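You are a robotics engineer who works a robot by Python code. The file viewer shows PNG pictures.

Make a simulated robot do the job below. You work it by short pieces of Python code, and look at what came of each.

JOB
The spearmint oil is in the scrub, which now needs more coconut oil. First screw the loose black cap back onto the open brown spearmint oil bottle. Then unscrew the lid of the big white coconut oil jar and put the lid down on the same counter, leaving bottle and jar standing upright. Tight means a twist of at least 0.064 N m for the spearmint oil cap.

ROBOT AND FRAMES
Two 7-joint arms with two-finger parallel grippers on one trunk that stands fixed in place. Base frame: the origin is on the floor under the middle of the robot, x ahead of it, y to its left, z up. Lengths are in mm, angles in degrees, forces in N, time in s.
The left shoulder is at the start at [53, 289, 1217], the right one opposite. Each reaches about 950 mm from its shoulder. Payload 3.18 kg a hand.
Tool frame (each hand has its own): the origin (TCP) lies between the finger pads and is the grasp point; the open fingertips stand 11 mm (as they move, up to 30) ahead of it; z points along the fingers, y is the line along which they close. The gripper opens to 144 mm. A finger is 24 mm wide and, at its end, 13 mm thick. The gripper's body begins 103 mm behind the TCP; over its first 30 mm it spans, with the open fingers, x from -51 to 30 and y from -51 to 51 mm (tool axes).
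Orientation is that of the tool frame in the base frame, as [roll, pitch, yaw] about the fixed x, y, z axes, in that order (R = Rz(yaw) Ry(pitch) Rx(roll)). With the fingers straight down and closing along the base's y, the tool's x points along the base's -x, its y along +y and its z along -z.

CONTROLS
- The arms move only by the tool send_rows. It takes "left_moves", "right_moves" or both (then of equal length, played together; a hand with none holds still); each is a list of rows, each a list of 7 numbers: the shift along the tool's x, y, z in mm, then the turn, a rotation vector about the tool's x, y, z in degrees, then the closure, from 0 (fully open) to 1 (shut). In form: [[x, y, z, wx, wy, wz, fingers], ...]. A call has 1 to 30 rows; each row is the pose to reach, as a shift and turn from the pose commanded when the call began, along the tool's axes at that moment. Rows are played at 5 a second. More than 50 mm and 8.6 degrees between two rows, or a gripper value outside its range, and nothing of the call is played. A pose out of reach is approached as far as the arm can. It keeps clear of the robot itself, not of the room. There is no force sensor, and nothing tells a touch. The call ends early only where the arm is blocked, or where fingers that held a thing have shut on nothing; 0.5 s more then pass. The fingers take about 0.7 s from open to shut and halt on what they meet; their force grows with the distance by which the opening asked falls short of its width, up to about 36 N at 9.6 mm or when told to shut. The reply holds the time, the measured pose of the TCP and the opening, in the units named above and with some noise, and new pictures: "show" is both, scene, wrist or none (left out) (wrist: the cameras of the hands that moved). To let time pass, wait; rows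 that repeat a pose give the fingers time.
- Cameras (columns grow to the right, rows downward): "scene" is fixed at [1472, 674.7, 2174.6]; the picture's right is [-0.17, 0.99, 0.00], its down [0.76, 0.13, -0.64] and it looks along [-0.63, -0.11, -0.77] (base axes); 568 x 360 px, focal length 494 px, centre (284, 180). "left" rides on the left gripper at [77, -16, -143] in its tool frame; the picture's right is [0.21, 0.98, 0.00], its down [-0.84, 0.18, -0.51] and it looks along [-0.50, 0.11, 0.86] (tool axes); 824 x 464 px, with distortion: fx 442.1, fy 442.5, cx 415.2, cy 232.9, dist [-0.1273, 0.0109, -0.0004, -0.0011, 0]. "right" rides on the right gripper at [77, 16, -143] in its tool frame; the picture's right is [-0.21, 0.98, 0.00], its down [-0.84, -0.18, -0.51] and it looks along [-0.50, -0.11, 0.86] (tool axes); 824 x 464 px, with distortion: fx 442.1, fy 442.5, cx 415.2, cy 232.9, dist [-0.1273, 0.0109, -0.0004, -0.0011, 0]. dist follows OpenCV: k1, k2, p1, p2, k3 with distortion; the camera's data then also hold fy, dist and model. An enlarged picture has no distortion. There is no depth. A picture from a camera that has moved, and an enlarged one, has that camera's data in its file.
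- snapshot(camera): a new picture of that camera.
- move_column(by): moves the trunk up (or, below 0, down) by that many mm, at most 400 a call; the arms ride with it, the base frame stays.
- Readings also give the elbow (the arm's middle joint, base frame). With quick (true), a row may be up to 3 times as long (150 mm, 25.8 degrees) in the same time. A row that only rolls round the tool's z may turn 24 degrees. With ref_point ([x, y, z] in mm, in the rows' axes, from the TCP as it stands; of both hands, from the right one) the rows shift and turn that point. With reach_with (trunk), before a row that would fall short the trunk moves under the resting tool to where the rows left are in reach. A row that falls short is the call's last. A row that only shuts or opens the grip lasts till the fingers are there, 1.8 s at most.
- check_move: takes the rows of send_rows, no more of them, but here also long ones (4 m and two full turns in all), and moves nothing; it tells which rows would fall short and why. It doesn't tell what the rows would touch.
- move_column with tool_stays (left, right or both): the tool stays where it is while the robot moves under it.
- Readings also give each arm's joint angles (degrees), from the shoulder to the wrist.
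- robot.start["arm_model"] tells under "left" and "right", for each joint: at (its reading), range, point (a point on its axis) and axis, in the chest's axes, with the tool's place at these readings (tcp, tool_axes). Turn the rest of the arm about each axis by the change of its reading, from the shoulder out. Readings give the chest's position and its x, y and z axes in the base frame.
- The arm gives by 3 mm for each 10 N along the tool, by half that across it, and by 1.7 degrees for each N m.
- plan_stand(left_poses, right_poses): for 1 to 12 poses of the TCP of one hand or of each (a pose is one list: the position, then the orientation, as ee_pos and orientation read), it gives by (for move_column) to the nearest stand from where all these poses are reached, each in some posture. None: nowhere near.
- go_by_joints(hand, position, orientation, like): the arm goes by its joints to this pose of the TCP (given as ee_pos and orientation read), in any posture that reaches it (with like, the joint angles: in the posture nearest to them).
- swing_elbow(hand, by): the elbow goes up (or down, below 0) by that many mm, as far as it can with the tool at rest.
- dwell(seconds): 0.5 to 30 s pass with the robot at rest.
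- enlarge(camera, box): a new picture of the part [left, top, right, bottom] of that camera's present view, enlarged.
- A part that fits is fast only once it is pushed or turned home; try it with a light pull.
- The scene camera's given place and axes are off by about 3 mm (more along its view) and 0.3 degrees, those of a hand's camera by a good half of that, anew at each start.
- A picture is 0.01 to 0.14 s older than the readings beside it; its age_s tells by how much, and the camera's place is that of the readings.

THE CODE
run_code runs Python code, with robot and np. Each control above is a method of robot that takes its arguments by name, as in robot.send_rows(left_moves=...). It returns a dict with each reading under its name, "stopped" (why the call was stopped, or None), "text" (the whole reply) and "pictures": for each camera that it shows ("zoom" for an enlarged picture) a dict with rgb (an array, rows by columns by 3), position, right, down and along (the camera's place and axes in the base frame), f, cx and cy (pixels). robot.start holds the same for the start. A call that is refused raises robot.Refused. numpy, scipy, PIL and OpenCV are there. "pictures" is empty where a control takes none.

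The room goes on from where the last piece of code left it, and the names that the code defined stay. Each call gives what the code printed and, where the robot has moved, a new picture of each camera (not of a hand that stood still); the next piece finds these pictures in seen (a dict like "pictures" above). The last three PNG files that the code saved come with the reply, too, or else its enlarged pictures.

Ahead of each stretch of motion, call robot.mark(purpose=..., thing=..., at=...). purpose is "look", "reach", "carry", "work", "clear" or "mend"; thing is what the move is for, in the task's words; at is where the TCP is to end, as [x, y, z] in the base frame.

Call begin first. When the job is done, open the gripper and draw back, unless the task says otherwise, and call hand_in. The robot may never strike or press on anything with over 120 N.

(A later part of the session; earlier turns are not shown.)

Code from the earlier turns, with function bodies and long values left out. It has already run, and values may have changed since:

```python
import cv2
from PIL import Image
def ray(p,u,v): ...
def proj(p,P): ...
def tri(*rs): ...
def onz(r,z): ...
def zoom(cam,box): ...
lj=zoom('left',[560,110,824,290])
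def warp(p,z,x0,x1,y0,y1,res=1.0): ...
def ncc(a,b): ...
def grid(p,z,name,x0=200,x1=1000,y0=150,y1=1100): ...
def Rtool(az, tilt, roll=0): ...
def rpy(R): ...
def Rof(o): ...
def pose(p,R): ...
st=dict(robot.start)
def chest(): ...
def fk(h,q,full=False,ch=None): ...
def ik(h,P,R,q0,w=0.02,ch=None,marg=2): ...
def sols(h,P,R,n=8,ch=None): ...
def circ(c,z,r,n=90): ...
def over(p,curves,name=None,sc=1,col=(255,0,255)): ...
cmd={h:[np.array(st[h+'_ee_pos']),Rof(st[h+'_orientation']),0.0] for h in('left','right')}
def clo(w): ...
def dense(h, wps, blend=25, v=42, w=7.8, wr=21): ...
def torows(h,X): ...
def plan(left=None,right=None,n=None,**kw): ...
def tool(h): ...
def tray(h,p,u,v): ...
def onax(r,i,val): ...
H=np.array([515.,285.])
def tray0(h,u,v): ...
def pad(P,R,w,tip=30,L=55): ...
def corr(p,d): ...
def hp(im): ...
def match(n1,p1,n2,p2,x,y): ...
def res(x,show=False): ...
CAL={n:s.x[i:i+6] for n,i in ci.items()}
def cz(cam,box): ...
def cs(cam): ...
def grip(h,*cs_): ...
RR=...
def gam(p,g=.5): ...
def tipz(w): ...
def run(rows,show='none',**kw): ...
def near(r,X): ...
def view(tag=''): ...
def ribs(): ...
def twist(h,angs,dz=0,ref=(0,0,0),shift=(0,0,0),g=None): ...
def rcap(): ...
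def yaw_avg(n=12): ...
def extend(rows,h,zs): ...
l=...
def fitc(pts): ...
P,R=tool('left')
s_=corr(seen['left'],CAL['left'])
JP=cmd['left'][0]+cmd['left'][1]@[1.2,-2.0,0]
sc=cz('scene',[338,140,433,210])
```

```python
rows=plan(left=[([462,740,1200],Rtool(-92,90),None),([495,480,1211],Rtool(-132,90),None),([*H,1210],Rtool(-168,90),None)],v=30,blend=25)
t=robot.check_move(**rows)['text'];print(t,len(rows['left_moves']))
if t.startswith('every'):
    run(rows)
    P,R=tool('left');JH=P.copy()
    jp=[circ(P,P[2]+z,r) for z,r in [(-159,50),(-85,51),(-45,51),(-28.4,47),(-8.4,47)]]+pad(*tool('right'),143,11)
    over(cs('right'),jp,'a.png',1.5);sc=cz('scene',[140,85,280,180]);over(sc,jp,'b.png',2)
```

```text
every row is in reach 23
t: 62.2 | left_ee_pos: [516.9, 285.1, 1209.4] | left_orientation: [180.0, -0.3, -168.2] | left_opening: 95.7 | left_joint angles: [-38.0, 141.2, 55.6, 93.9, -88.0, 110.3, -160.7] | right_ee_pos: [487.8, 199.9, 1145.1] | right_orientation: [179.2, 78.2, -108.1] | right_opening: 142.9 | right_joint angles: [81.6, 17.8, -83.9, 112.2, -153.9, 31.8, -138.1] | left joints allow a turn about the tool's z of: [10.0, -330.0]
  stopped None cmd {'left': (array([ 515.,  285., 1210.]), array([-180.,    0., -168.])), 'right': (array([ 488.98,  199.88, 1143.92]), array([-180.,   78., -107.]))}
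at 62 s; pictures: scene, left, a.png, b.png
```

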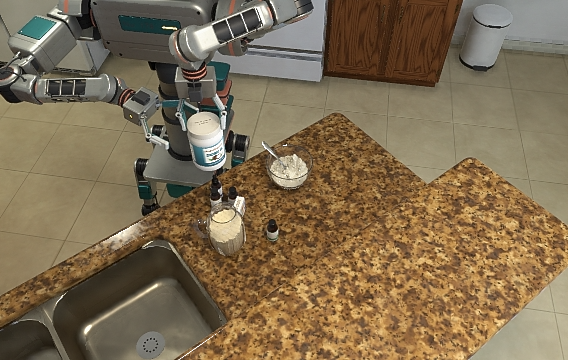

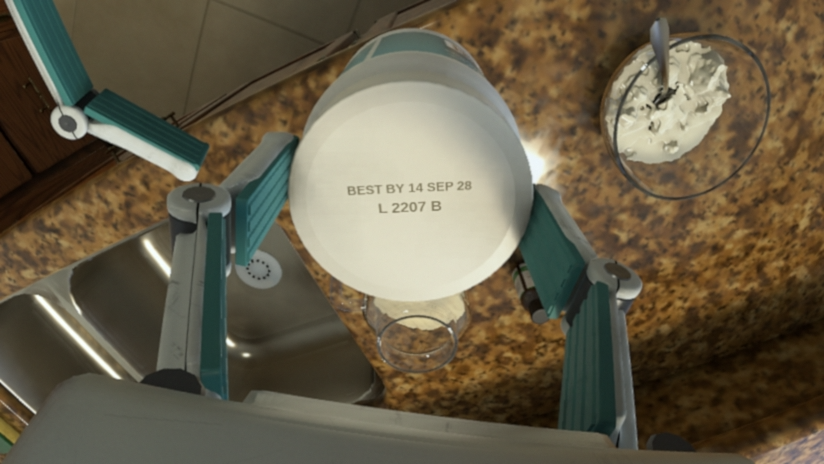

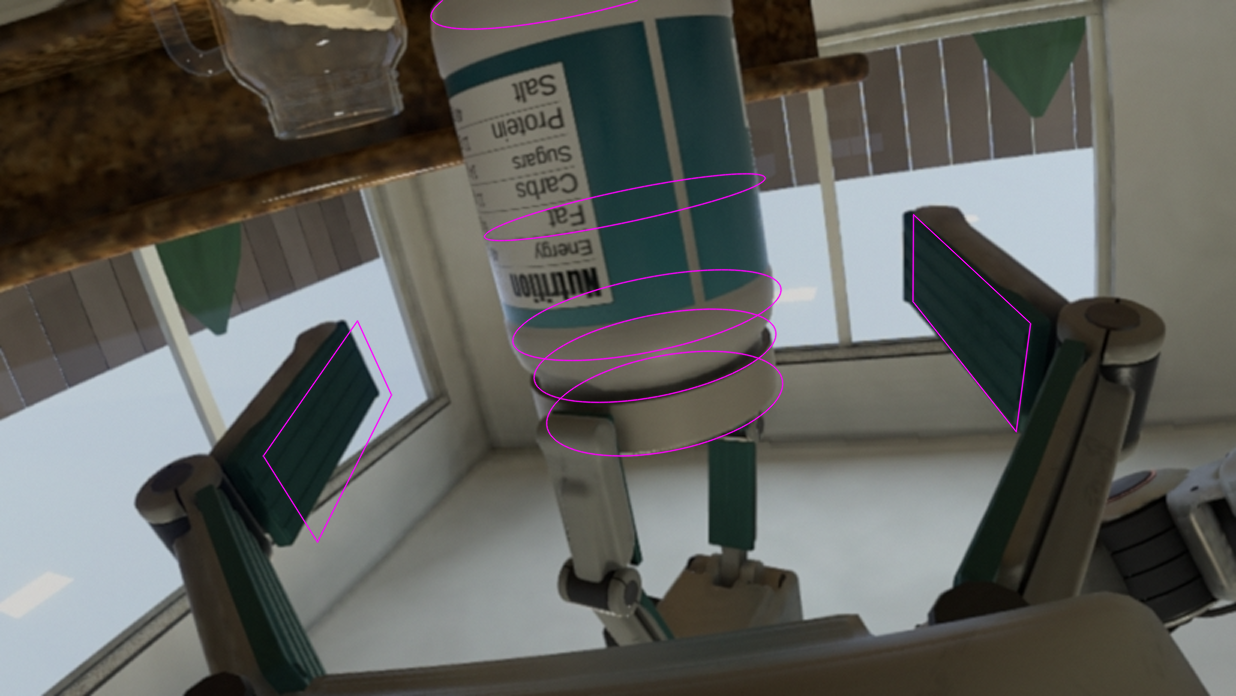

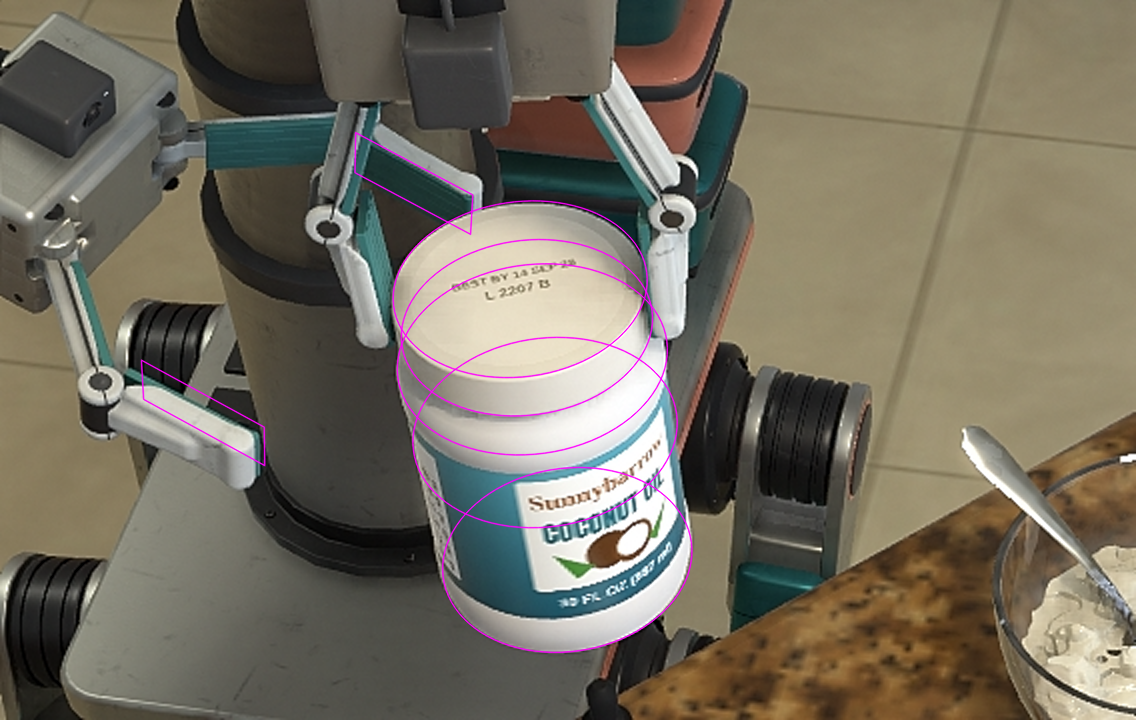

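```python
GJ=np.array([517,285,1124.])-RR[:,2]*3
robot.mark(purpose='reach',thing='coconut oil jar',at=[float(v) for v in GJ])
run(plan(right=[(GJ,None,clo(128))],v=24,blend=10))
grip('right',1.0)
sc=cz('scene',[140,85,280,180]);lj2=cz('left',[240,30,590,330])
```

```text
t: 63.8 | left_ee_pos: [516.7, 285.1, 1209.5] | left_orientation: [179.9, -0.3, -168.2] | left_opening: 95.7 | left_joint angles: [-38.0, 141.2, 55.6, 93.9, -88.0, 110.3, -160.8] | right_ee_pos: [516.9, 282.5, 1125.4] | right_orientation: [179.1, 78.1, -107.9] | right_opening: 128.3 | right_joint angles: [81.1, 4.8, -85.9, 95.4, -152.5, 26.9, -139.1] | right joints allow a turn about the tool's z of: [90.0, -50.0]
  stopped None cmd {'left': (array([ 515.,  285., 1210.]), array([-180.,    0., -168.])), 'right': (array([ 516.14,  282.19, 1124.62]), array([ 180.,   78., -107.]))}
t: 64.9 | left_ee_pos: [517.0, 285.2, 1209.3] | left_orientation: [179.9, -0.2, -168.2] | left_opening: 95.7 | left_joint angles: [-38.0, 141.2, 55.6, 94.0, -88.1, 110.2, -160.6] | right_ee_pos: [516.1, 282.6, 1124.6] | right_orientation: [179.4, 78.1, -107.6] | right_opening: 98.9 | right_joint angles: [81.2, 4.8, -86.0, 95.4, -152.4, 26.7, -139.1] | right joints allow a turn about the tool's z of: [90.0, -50.0]
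  stopped None cmd {'left': (array([ 515.,  285., 1210.]), array([-180.,    0., -168.])), 'right': (array([ 516.14,  282.19, 1124.62]), array([ 180.,   78., -107.]))}
at 65 s; pictures: scene, right, 241_zoom.png, 242_zoom.png
```

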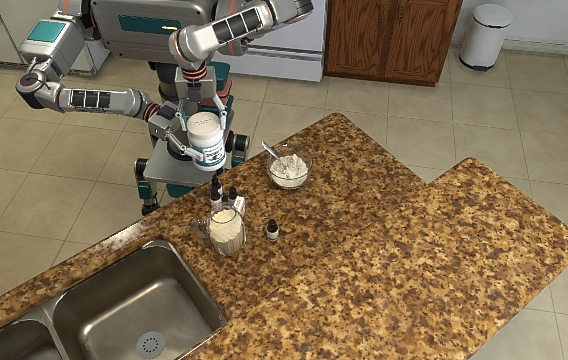

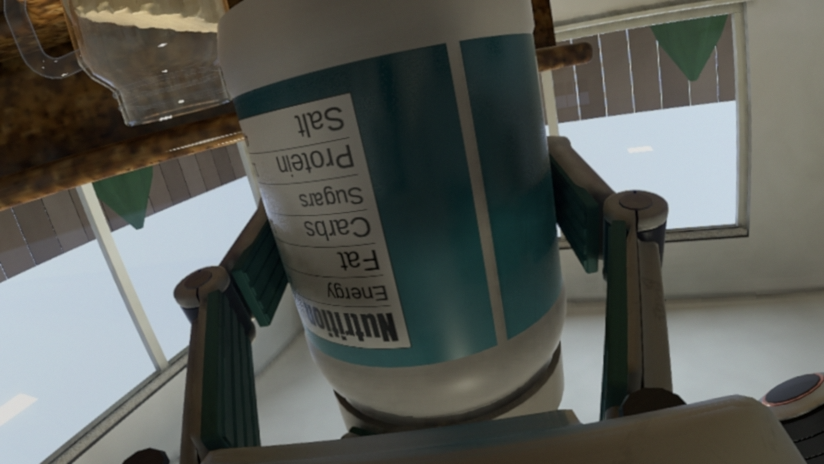

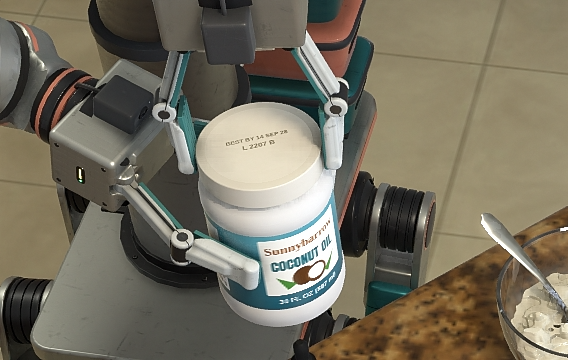

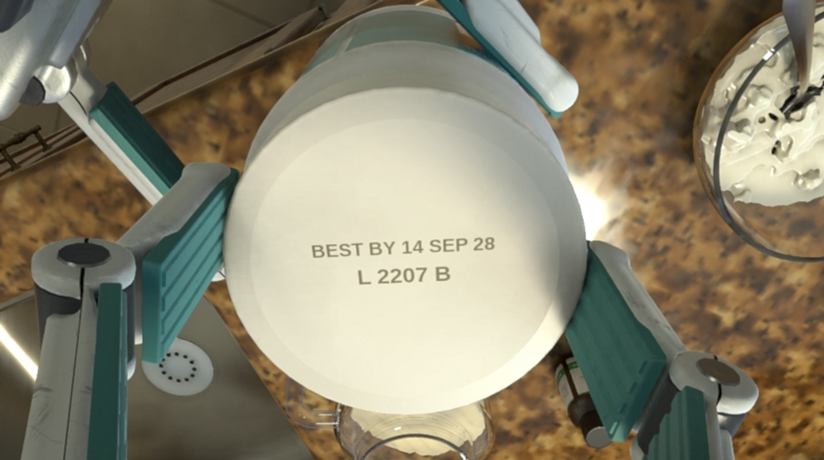

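```python
P,R=tool('left')
c_,r_=fitc([onz(ray(lj2,u,v),P[2]-8.4) for u,v in[(225,250),(588,250),(404,87),(405,414)]]);print(r_,R.T@(np.r_[c_,P[2]-8.4]-P))
rj0=cs('right')
robot.mark(purpose='work',thing='lid of the coconut oil jar',at=[515,285,1213])
run(twist('left',[-2,-5,-9,-14,-20,-26,-30],-0.3))
rj1=cs('right');lj3=cz('left',[240,30,590,330]);sc=cz('scene',[140,85,280,180])
Image.fromarray(np.vstack([(rj0['rgb']//2+rj1['rgb']//2),(lj2['rgb']//2+lj3['rgb']//2)])).save('a.png');Image.fromarray(sc['rgb']).save('b.png')
```

```text
46.50961956516429 [2.25 1.6  8.41]
t: 66.8 | left_ee_pos: [516.5, 285.5, 1209.1] | left_orientation: [-179.6, 0.0, -137.1] | left_opening: 95.7 | left_joint angles: [-37.6, 140.9, 55.2, 94.4, -87.5, 109.3, -129.3] | right_ee_pos: [515.8, 282.7, 1124.1] | right_orientation: [-179.3, 77.8, -105.8] | right_opening: 98.9 | right_joint angles: [81.7, 4.8, -86.4, 95.3, -151.7, 26.4, -139.4] | left joints allow a turn about the tool's z of: [40.0, -300.0]
  stopped None cmd {'left': (array([ 515. ,  285. , 1210.3]), array([-180.,    0., -138.])), 'right': (array([ 516.14,  282.19, 1124.62]), array([ 180.,   78., -107.]))}
at 67 s; pictures: scene, left, a.png, b.png
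```

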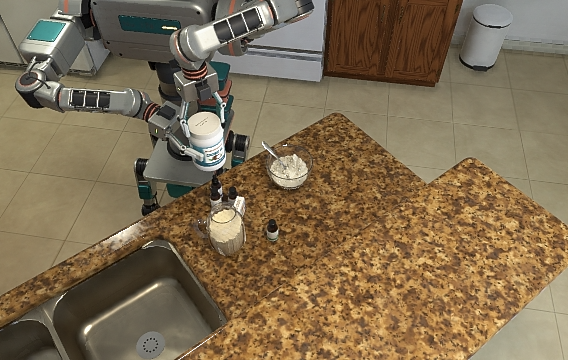

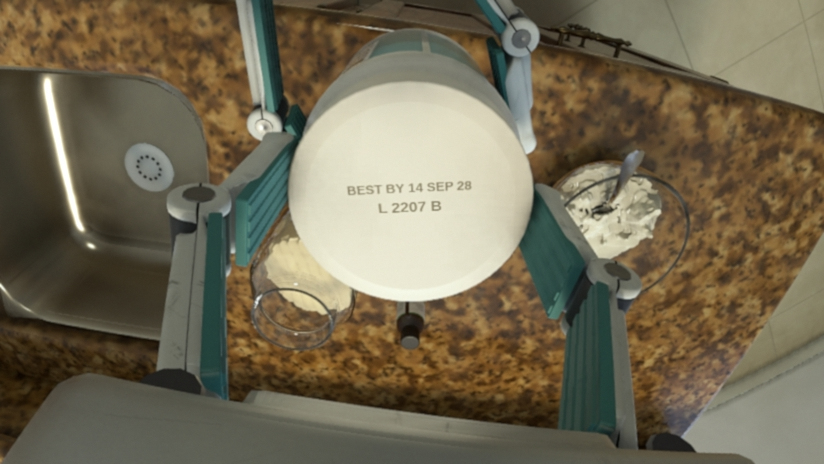

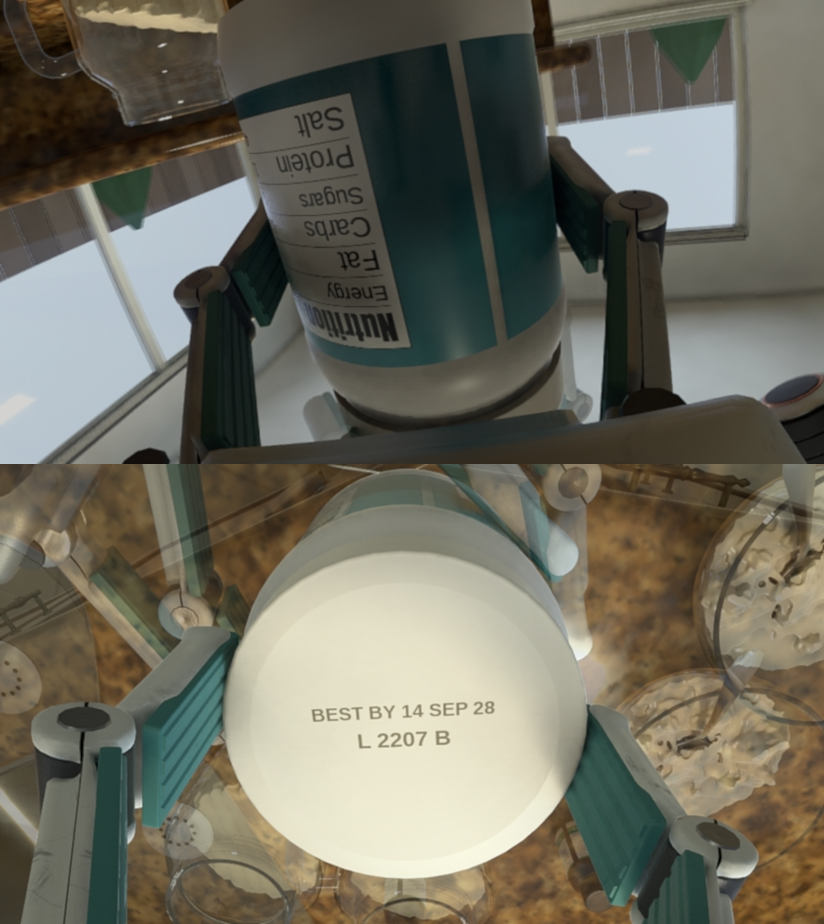

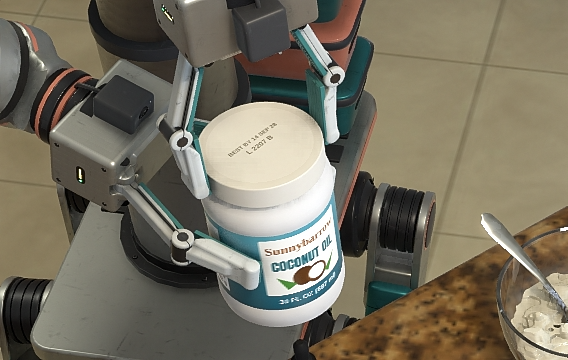

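```python
def rlid(): return gam(cz('right',[310,330,590,450]),.6)['rgb'][::-1,::-1]
e0=rlid()
angs=[-10,-26]+list(range(-46,-267,-20))+[-281,-290]
run(twist('left',angs,-3.0,ref=(1.3,0,0)))
rj1=cs('right');lj3=cz('left',[240,30,590,330]);sc=cz('scene',[140,85,280,180])
Image.fromarray(np.vstack([(rj0['rgb']//2+rj1['rgb']//2),(lj2['rgb']//2+lj3['rgb']//2)])).save('a.png');Image.fromarray(sc['rgb']).save('b.png')
e1=rlid();Image.fromarray(np.vstack([e0,e1])).save('c.png')
```

```text
t: 70.6 | left_ee_pos: [515.1, 283.1, 1214.0] | left_orientation: [180.0, 0.2, 153.1] | left_opening: 95.7 | left_joint angles: [-36.5, 141.8, 54.1, 94.0, -86.5, 109.2, 160.7] | right_ee_pos: [516.1, 282.2, 1124.8] | right_orientation: [-179.0, 77.9, -106.0] | right_opening: 98.9 | right_joint angles: [81.4, 4.7, -86.2, 95.3, -152.3, 26.8, -139.3] | left joints allow a turn about the tool's z of: [330.0, -10.0]
  stopped None cmd {'left': (array([ 515.18,  283.52, 1213.3 ]), array([-180.,    0.,  152.])), 'right': (array([ 516.14,  282.19, 1124.62]), array([ 180.,   78., -107.]))}
at 71 s; pictures: scene, left, a.png, b.png, c.png
```

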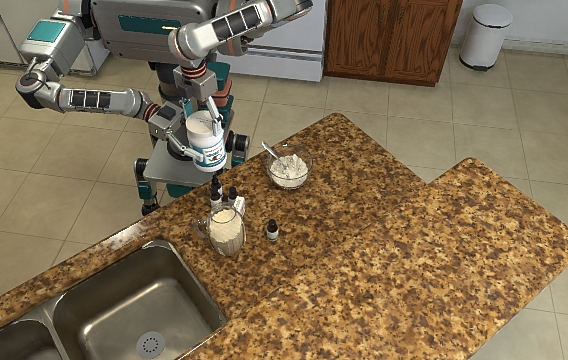

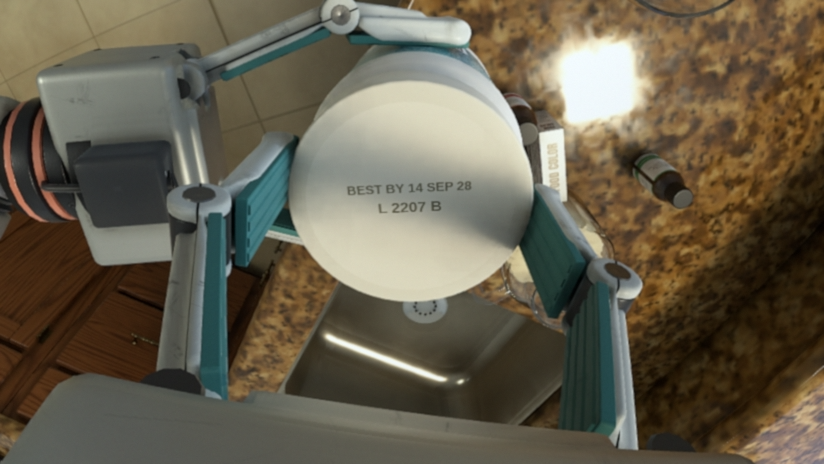

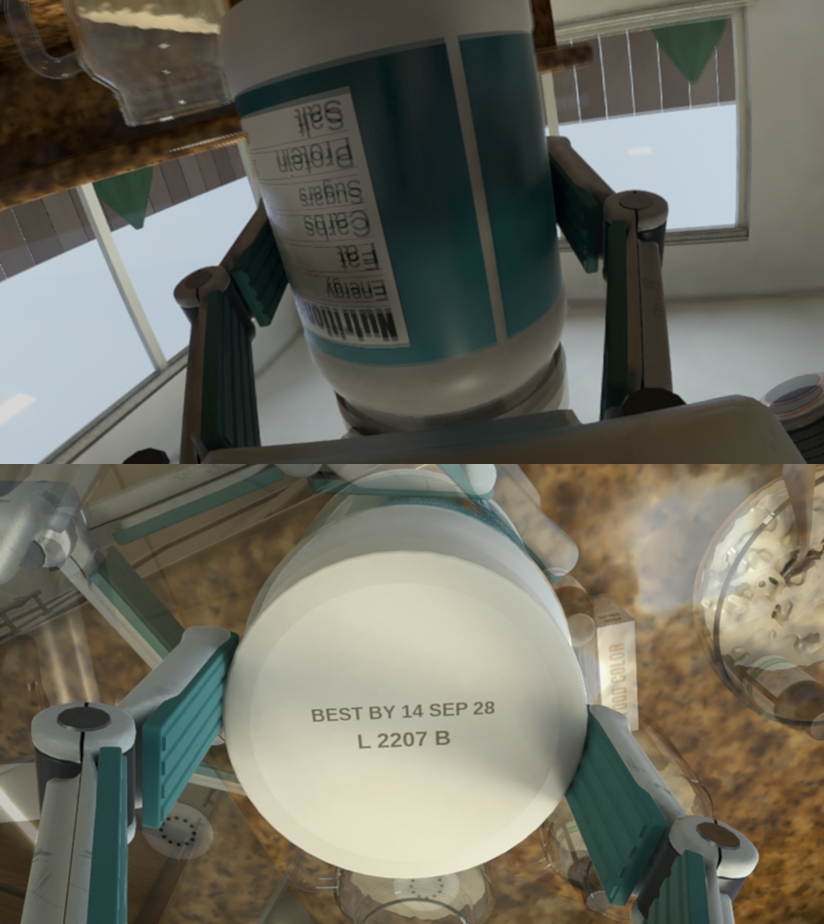

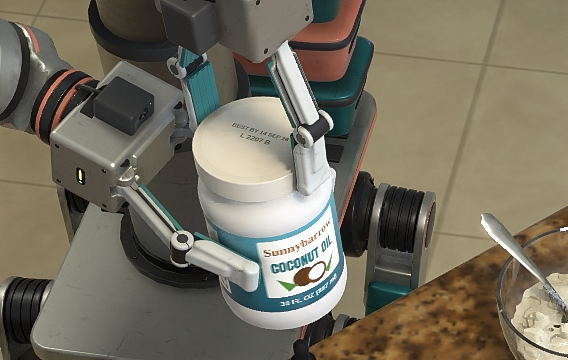

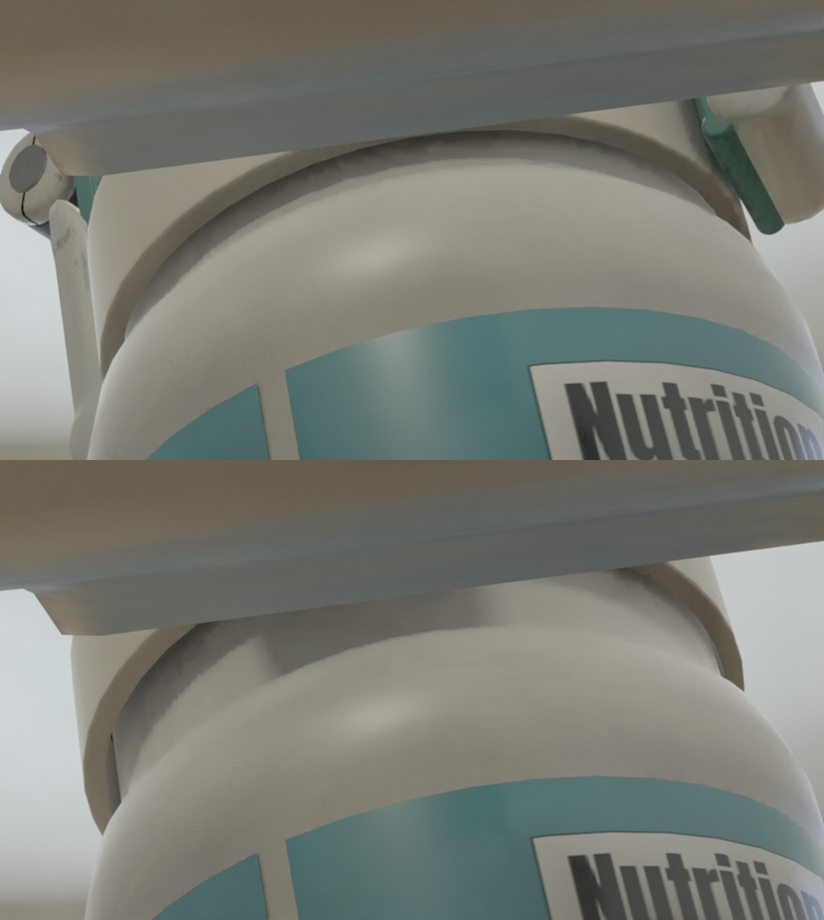

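```python
rj1b=cs('right');e1=rlid()
run({'left_moves':[[0,0,-2,0,0,-2,1.0],[0,0,-4,0,0,-4,1.0]]})
e2=rlid();rj2=cs('right');Image.fromarray(np.vstack([e1,e2])).save('c.png')
Image.fromarray(np.vstack([(rj1b['rgb']//2+rj1['rgb']//2),(rj2['rgb']//2+rj1['rgb']//2)])).save('a.png')
```

```text
t: 71.4 | left_ee_pos: [514.0, 283.8, 1218.4] | left_orientation: [179.9, 0.2, 156.9] | left_opening: 95.7 | left_joint angles: [-35.9, 142.2, 53.8, 93.6, -86.1, 109.6, 164.0] | right_ee_pos: [516.0, 282.3, 1125.3] | right_orientation: [-178.7, 78.0, -105.6] | right_opening: 98.9 | right_joint angles: [81.4, 4.7, -86.2, 95.4, -152.4, 26.8, -139.3] | left joints allow a turn about the tool's z of: [330.0, -10.0]
  stopped None cmd {'left': (array([ 515.18,  283.52, 1217.3 ]), array([180.,   0., 156.])), 'right': (array([ 516.14,  282.19, 1124.62]), array([ 180.,   78., -107.]))}
at 71 s; pictures: scene, left, c.png, a.png
```

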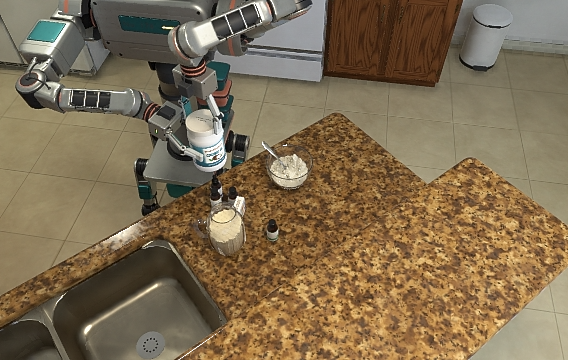

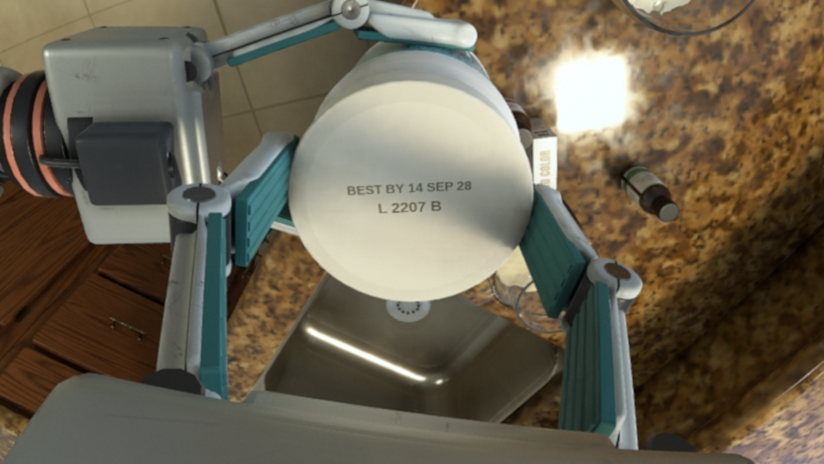

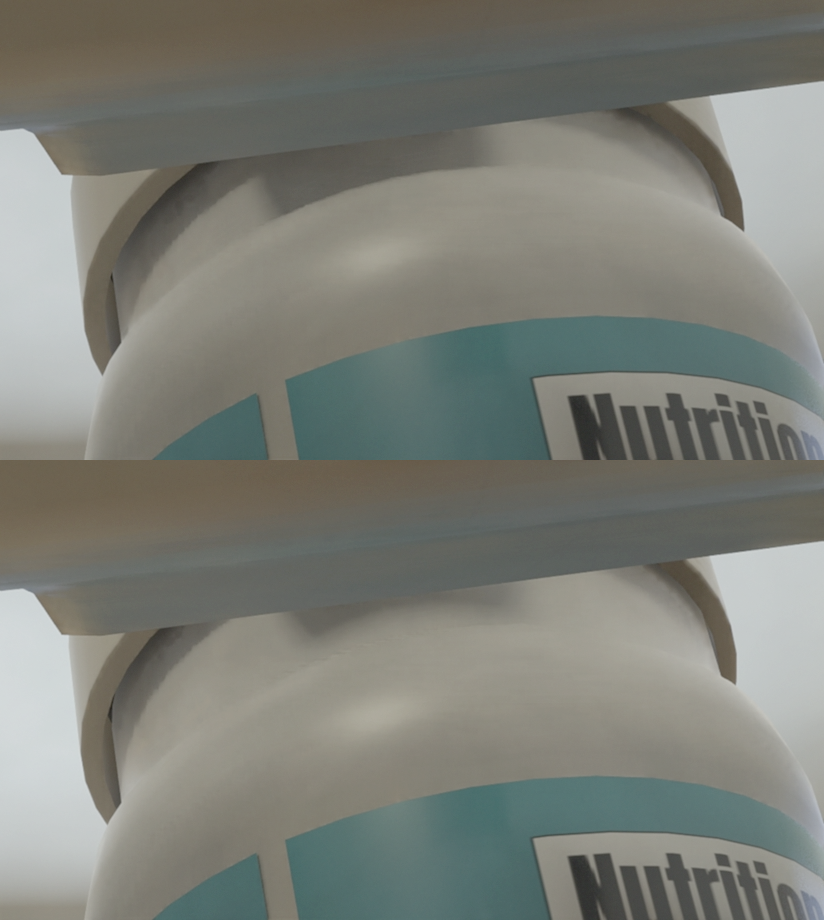

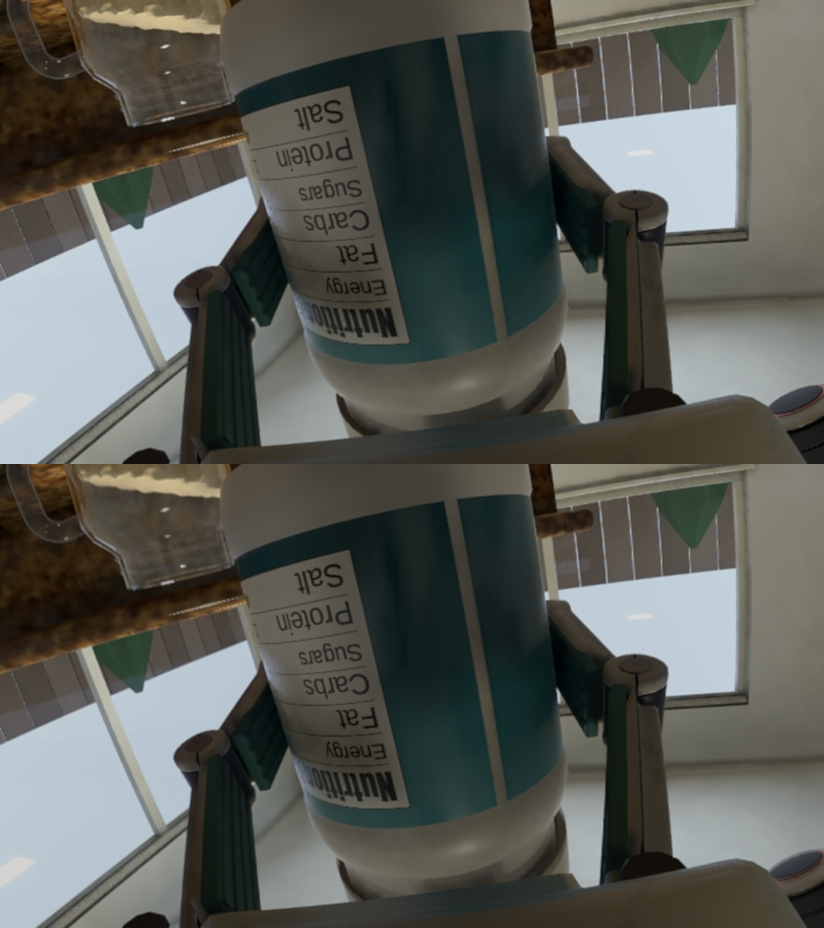

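```python
LP=np.array([570.,655.]);RL=Rtool(195,90)
robot.mark(purpose='carry',thing='lid of the coconut oil jar',at=[570,655,941])
run({'left_moves':[[0,0,-z,0,0,0,1.0] for z in(4,10,18,25,29)]})
rj3=cs('right');Image.fromarray(rj3['rgb']//2+rj2['rgb']//2).save('a.png')
sc=cz('scene',[155,90,250,175]);Image.fromarray(cv2.resize(sc['rgb'],None,fx=2,fy=2,interpolation=cv2.INTER_CUBIC)).save('b.png')
rows=plan(left=[([520,310,1256],None,None),([545,470,1235],Rtool(176,90),None),([*LP,1090],RL,None),([*LP,954],None,None)],v=38,blend=20)
print(robot.check_move(**rows)['text'],len(rows['left_moves']),ik('left',np.r_[LP,940],RL,np.array(st['left_joint angles'])))
```

```text
t: 72.8 | left_ee_pos: [514.0, 282.4, 1246.1] | left_orientation: [179.9, 0.0, 157.0] | left_opening: 95.7 | left_joint angles: [-33.5, 144.1, 52.9, 90.0, -85.2, 113.2, 160.1] | right_ee_pos: [516.3, 282.2, 1125.0] | right_orientation: [-179.6, 78.1, -106.6] | right_opening: 98.9 | right_joint angles: [81.4, 4.7, -86.2, 95.3, -152.3, 26.8, -139.3] | left joints allow a turn about the tool's z of: [330.0, -10.0]
  stopped None cmd {'left': (array([ 515.18,  283.52, 1246.3 ]), array([180.,   0., 156.])), 'right': (array([ 516.14,  282.19, 1124.62]), array([ 180.,   78., -107.]))}
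every row is in reach 17 (array([-64.  , 121.91,  38.59,  61.31, -87.79,  85.02, 163.21]), np.float64(0.0063933598237728905))
at 73 s; pictures: scene, left, a.png, b.png
```

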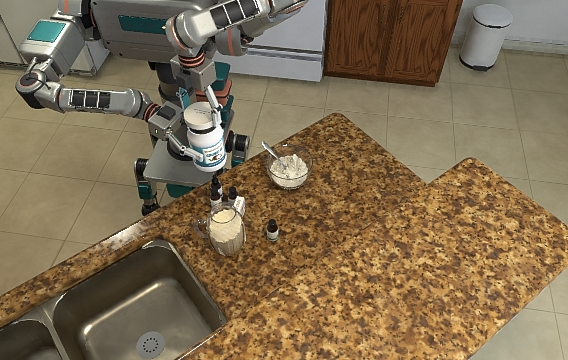

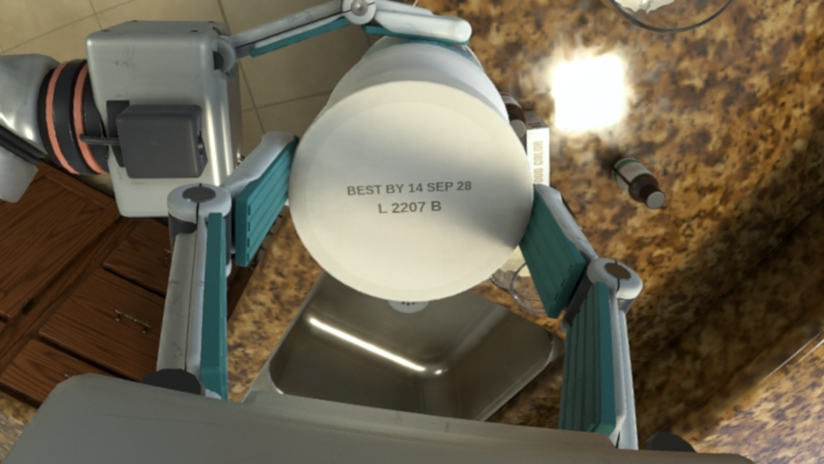

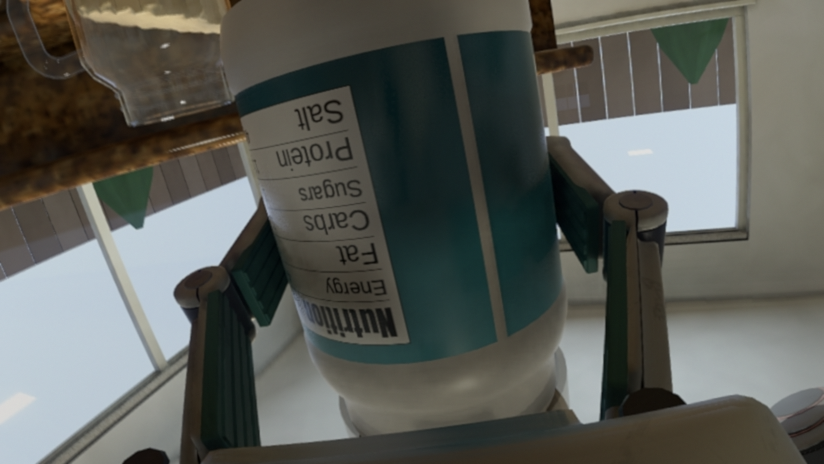

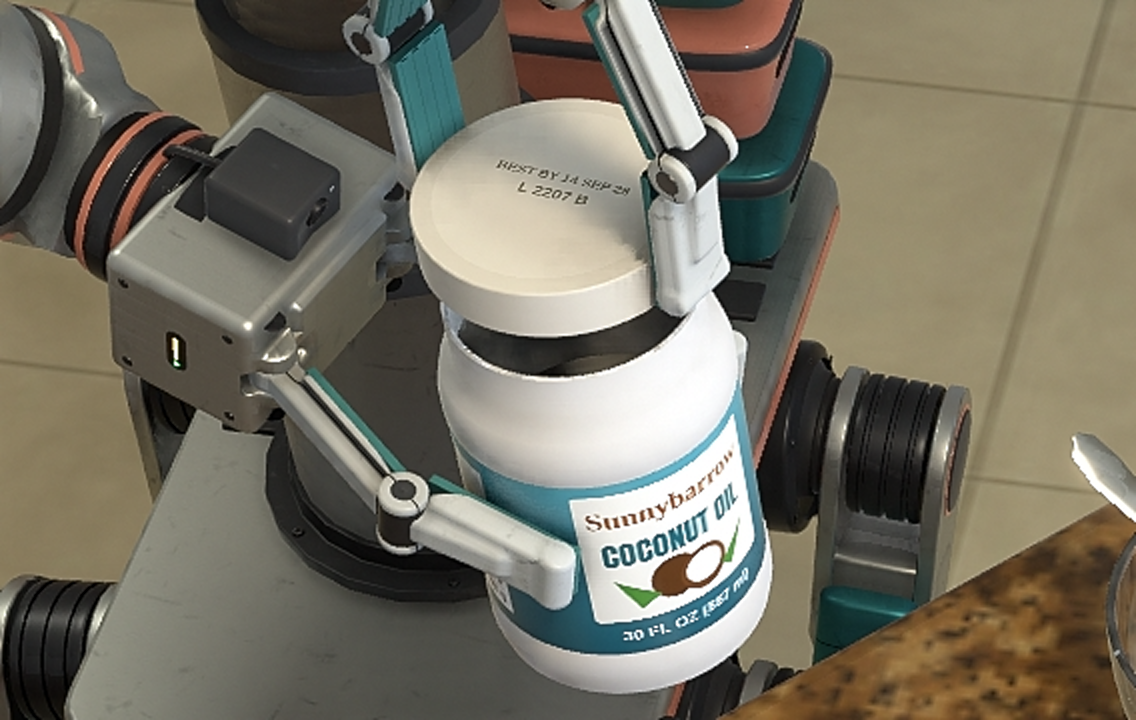

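```python
run(extend(rows,'left',[947,942.5,939.5]))
rj4=cs('right');Image.fromarray(rj3['rgb']//2+rj4['rgb']//2).save('a.png')
scj=cz('scene',[155,90,250,175]);Image.fromarray(cv2.resize(scj['rgb'],None,fx=2,fy=2,interpolation=cv2.INTER_CUBIC)).save('b.png')
sc=cz('scene',[280,170,375,240]);Image.fromarray(cv2.resize(sc['rgb'],None,fx=2,fy=2,interpolation=cv2.INTER_CUBIC)).save('c.png')
```

```text
t: 77.3 | left_ee_pos: [570.0, 654.8, 941.6] | left_orientation: [-179.8, 0.0, -164.1] | left_opening: 95.7 | left_joint angles: [-59.5, 125.5, 27.1, 61.5, -77.3, 79.9, 163.5] | right_ee_pos: [516.0, 282.2, 1125.3] | right_orientation: [-179.5, 78.1, -106.5] | right_opening: 98.9 | right_joint angles: [81.3, 4.7, -86.2, 95.3, -152.3, 26.8, -139.3] | left joints allow a turn about the tool's z of: [330.0, -10.0]
  stopped None cmd {'left': (array([570. , 655. , 939.5]), array([-180.,    0., -165.])), 'right': (array([ 516.14,  282.19, 1124.62]), array([ 180.,   78., -107.]))}
at 77 s; pictures: scene, left, a.png, b.png, c.png
```

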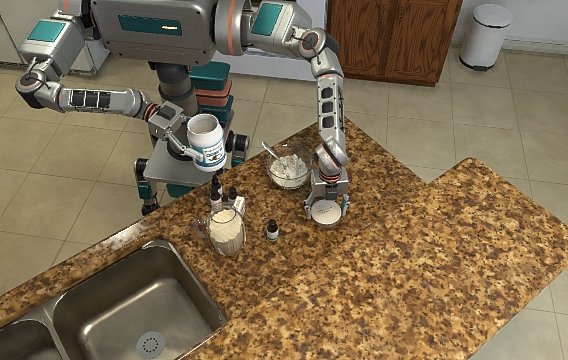

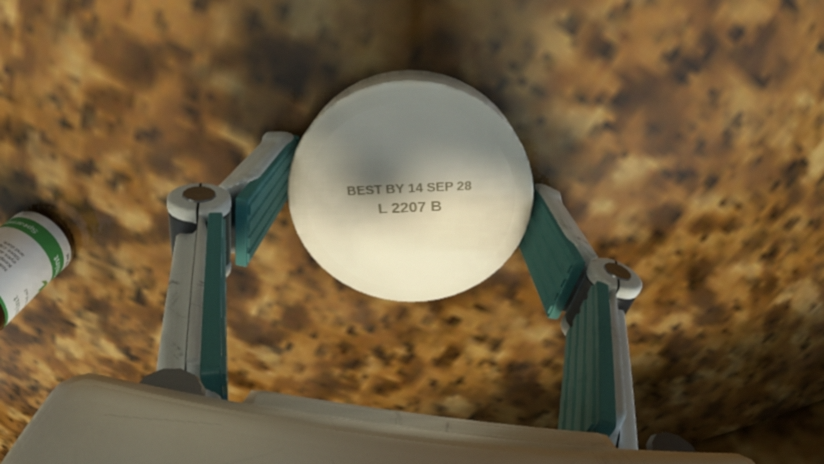

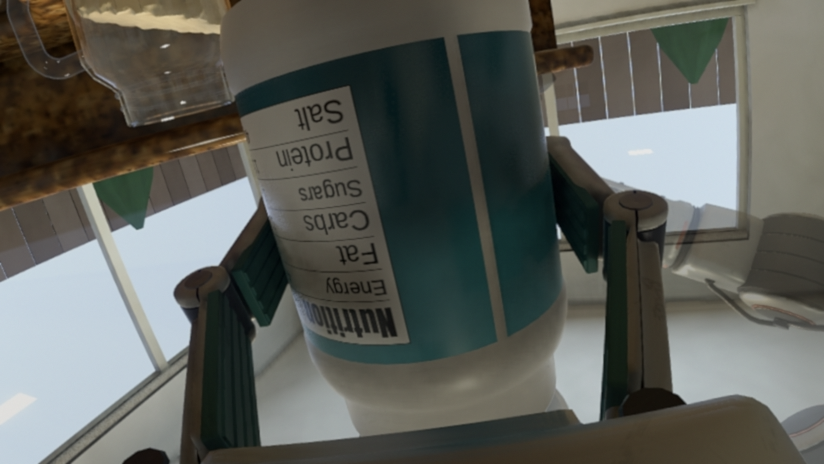

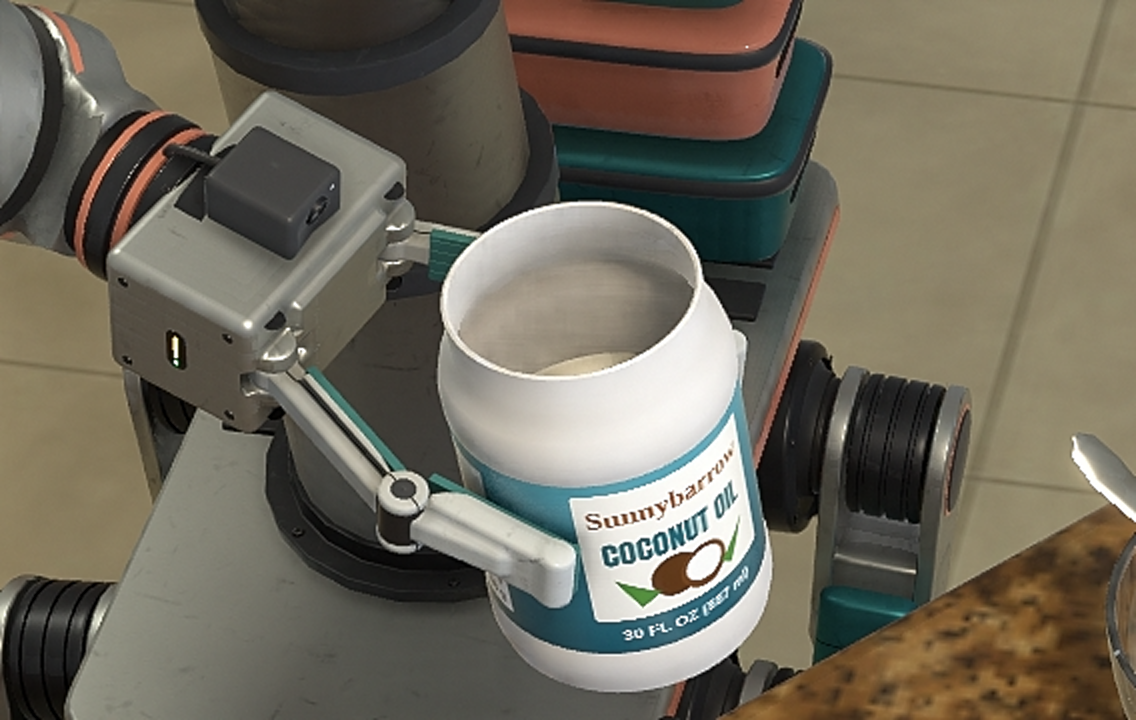

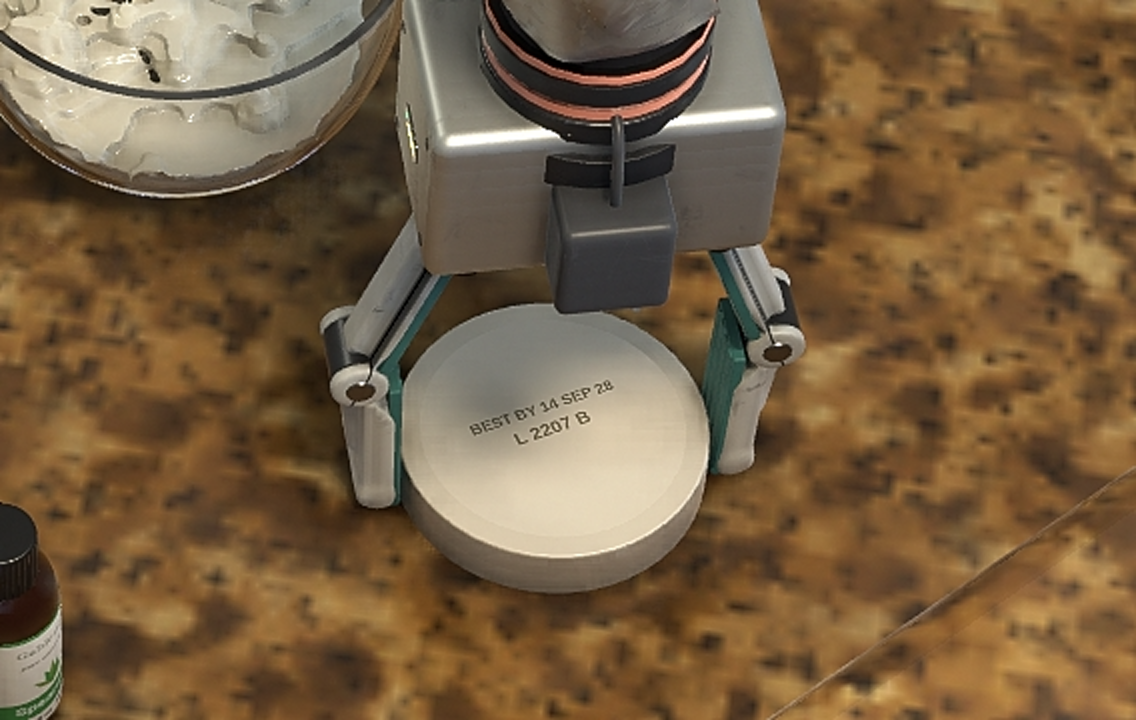

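```python
c_,r_=fitc([onz(ray(scj,u/2,v/2),1197) for u,v in[(441,298),(703,282),(585,201),(560,379)]]);print(c_,r_)
robot.mark(purpose='clear',thing='lid of the coconut oil jar',at=[570,655,1040])
grip('left',clo(112))
RN=Rtool(135,90)
robot.mark(purpose='reach',thing='coconut oil jar',at=[float(c_[0]),float(c_[1]),1240])
rows=plan(left=[([*LP,1060],Rtool(188,90),None),([540,450,1250],Rtool(160,90),None),([*c_,1262],RN,None),([*c_,1238],None,None)],v=40,blend=18)
t=robot.check_move(**rows)['text'];print(t,len(rows['left_moves']))
if t.startswith('every'):
    run(rows)
    l=cz('left',[240,30,590,330]);sc=cz('scene',[155,90,250,175])
    cv=[circ(c_,1197,r_),circ(c_,1177,r_)]+pad(*tool('left'),112,tipz(112)+1)
    over(l,cv,'a.png',1.5);over(sc,cv,'b.png',2);over(gam(cs('right')),cv[:2],'c.png',1.5)
```

```text
[518.12 283.12] 42.901265042871785
t: 78.0 | left_ee_pos: [569.2, 654.4, 938.4] | left_orientation: [-179.8, 0.1, -165.0] | left_opening: 111.7 | left_joint angles: [-59.9, 125.5, 27.2, 61.4, -77.2, 79.7, 162.5] | right_ee_pos: [516.1, 282.2, 1125.1] | right_orientation: [-179.6, 78.1, -106.5] | right_opening: 98.9 | right_joint angles: [81.3, 4.7, -86.2, 95.3, -152.3, 26.8, -139.3] | left joints allow a turn about the tool's z of: [330.0, -10.0]
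  stopped None cmd {'left': (array([570. , 655. , 939.5]), array([-180.,    0., -165.])), 'right': (array([ 516.14,  282.19, 1124.62]), array([ 180.,   78., -107.]))}
every row is in reach 17
t: 82.0 | left_ee_pos: [517.3, 282.8, 1237.1] | left_orientation: [-179.9, 0.1, 135.0] | left_opening: 111.7 | left_joint angles: [-35.3, 143.4, 54.1, 90.6, -86.2, 112.3, 139.4] | right_ee_pos: [516.2, 282.1, 1125.3] | right_orientation: [-179.5, 78.1, -106.5] | right_opening: 98.9 | right_joint angles: [81.3, 4.8, -86.2, 95.3, -152.4, 26.7, -139.2] | left joints allow a turn about the tool's z of: [310.0, -30.0]
  stopped None cmd {'left': (array([ 518.12,  283.12, 1238.  ]), array([180.,   0., 135.])), 'right': (array([ 516.14,  282.19, 1124.62]), array([ 180.,   78., -107.]))}
at 82 s; pictures: scene, left, a.png, b.png, c.png
```

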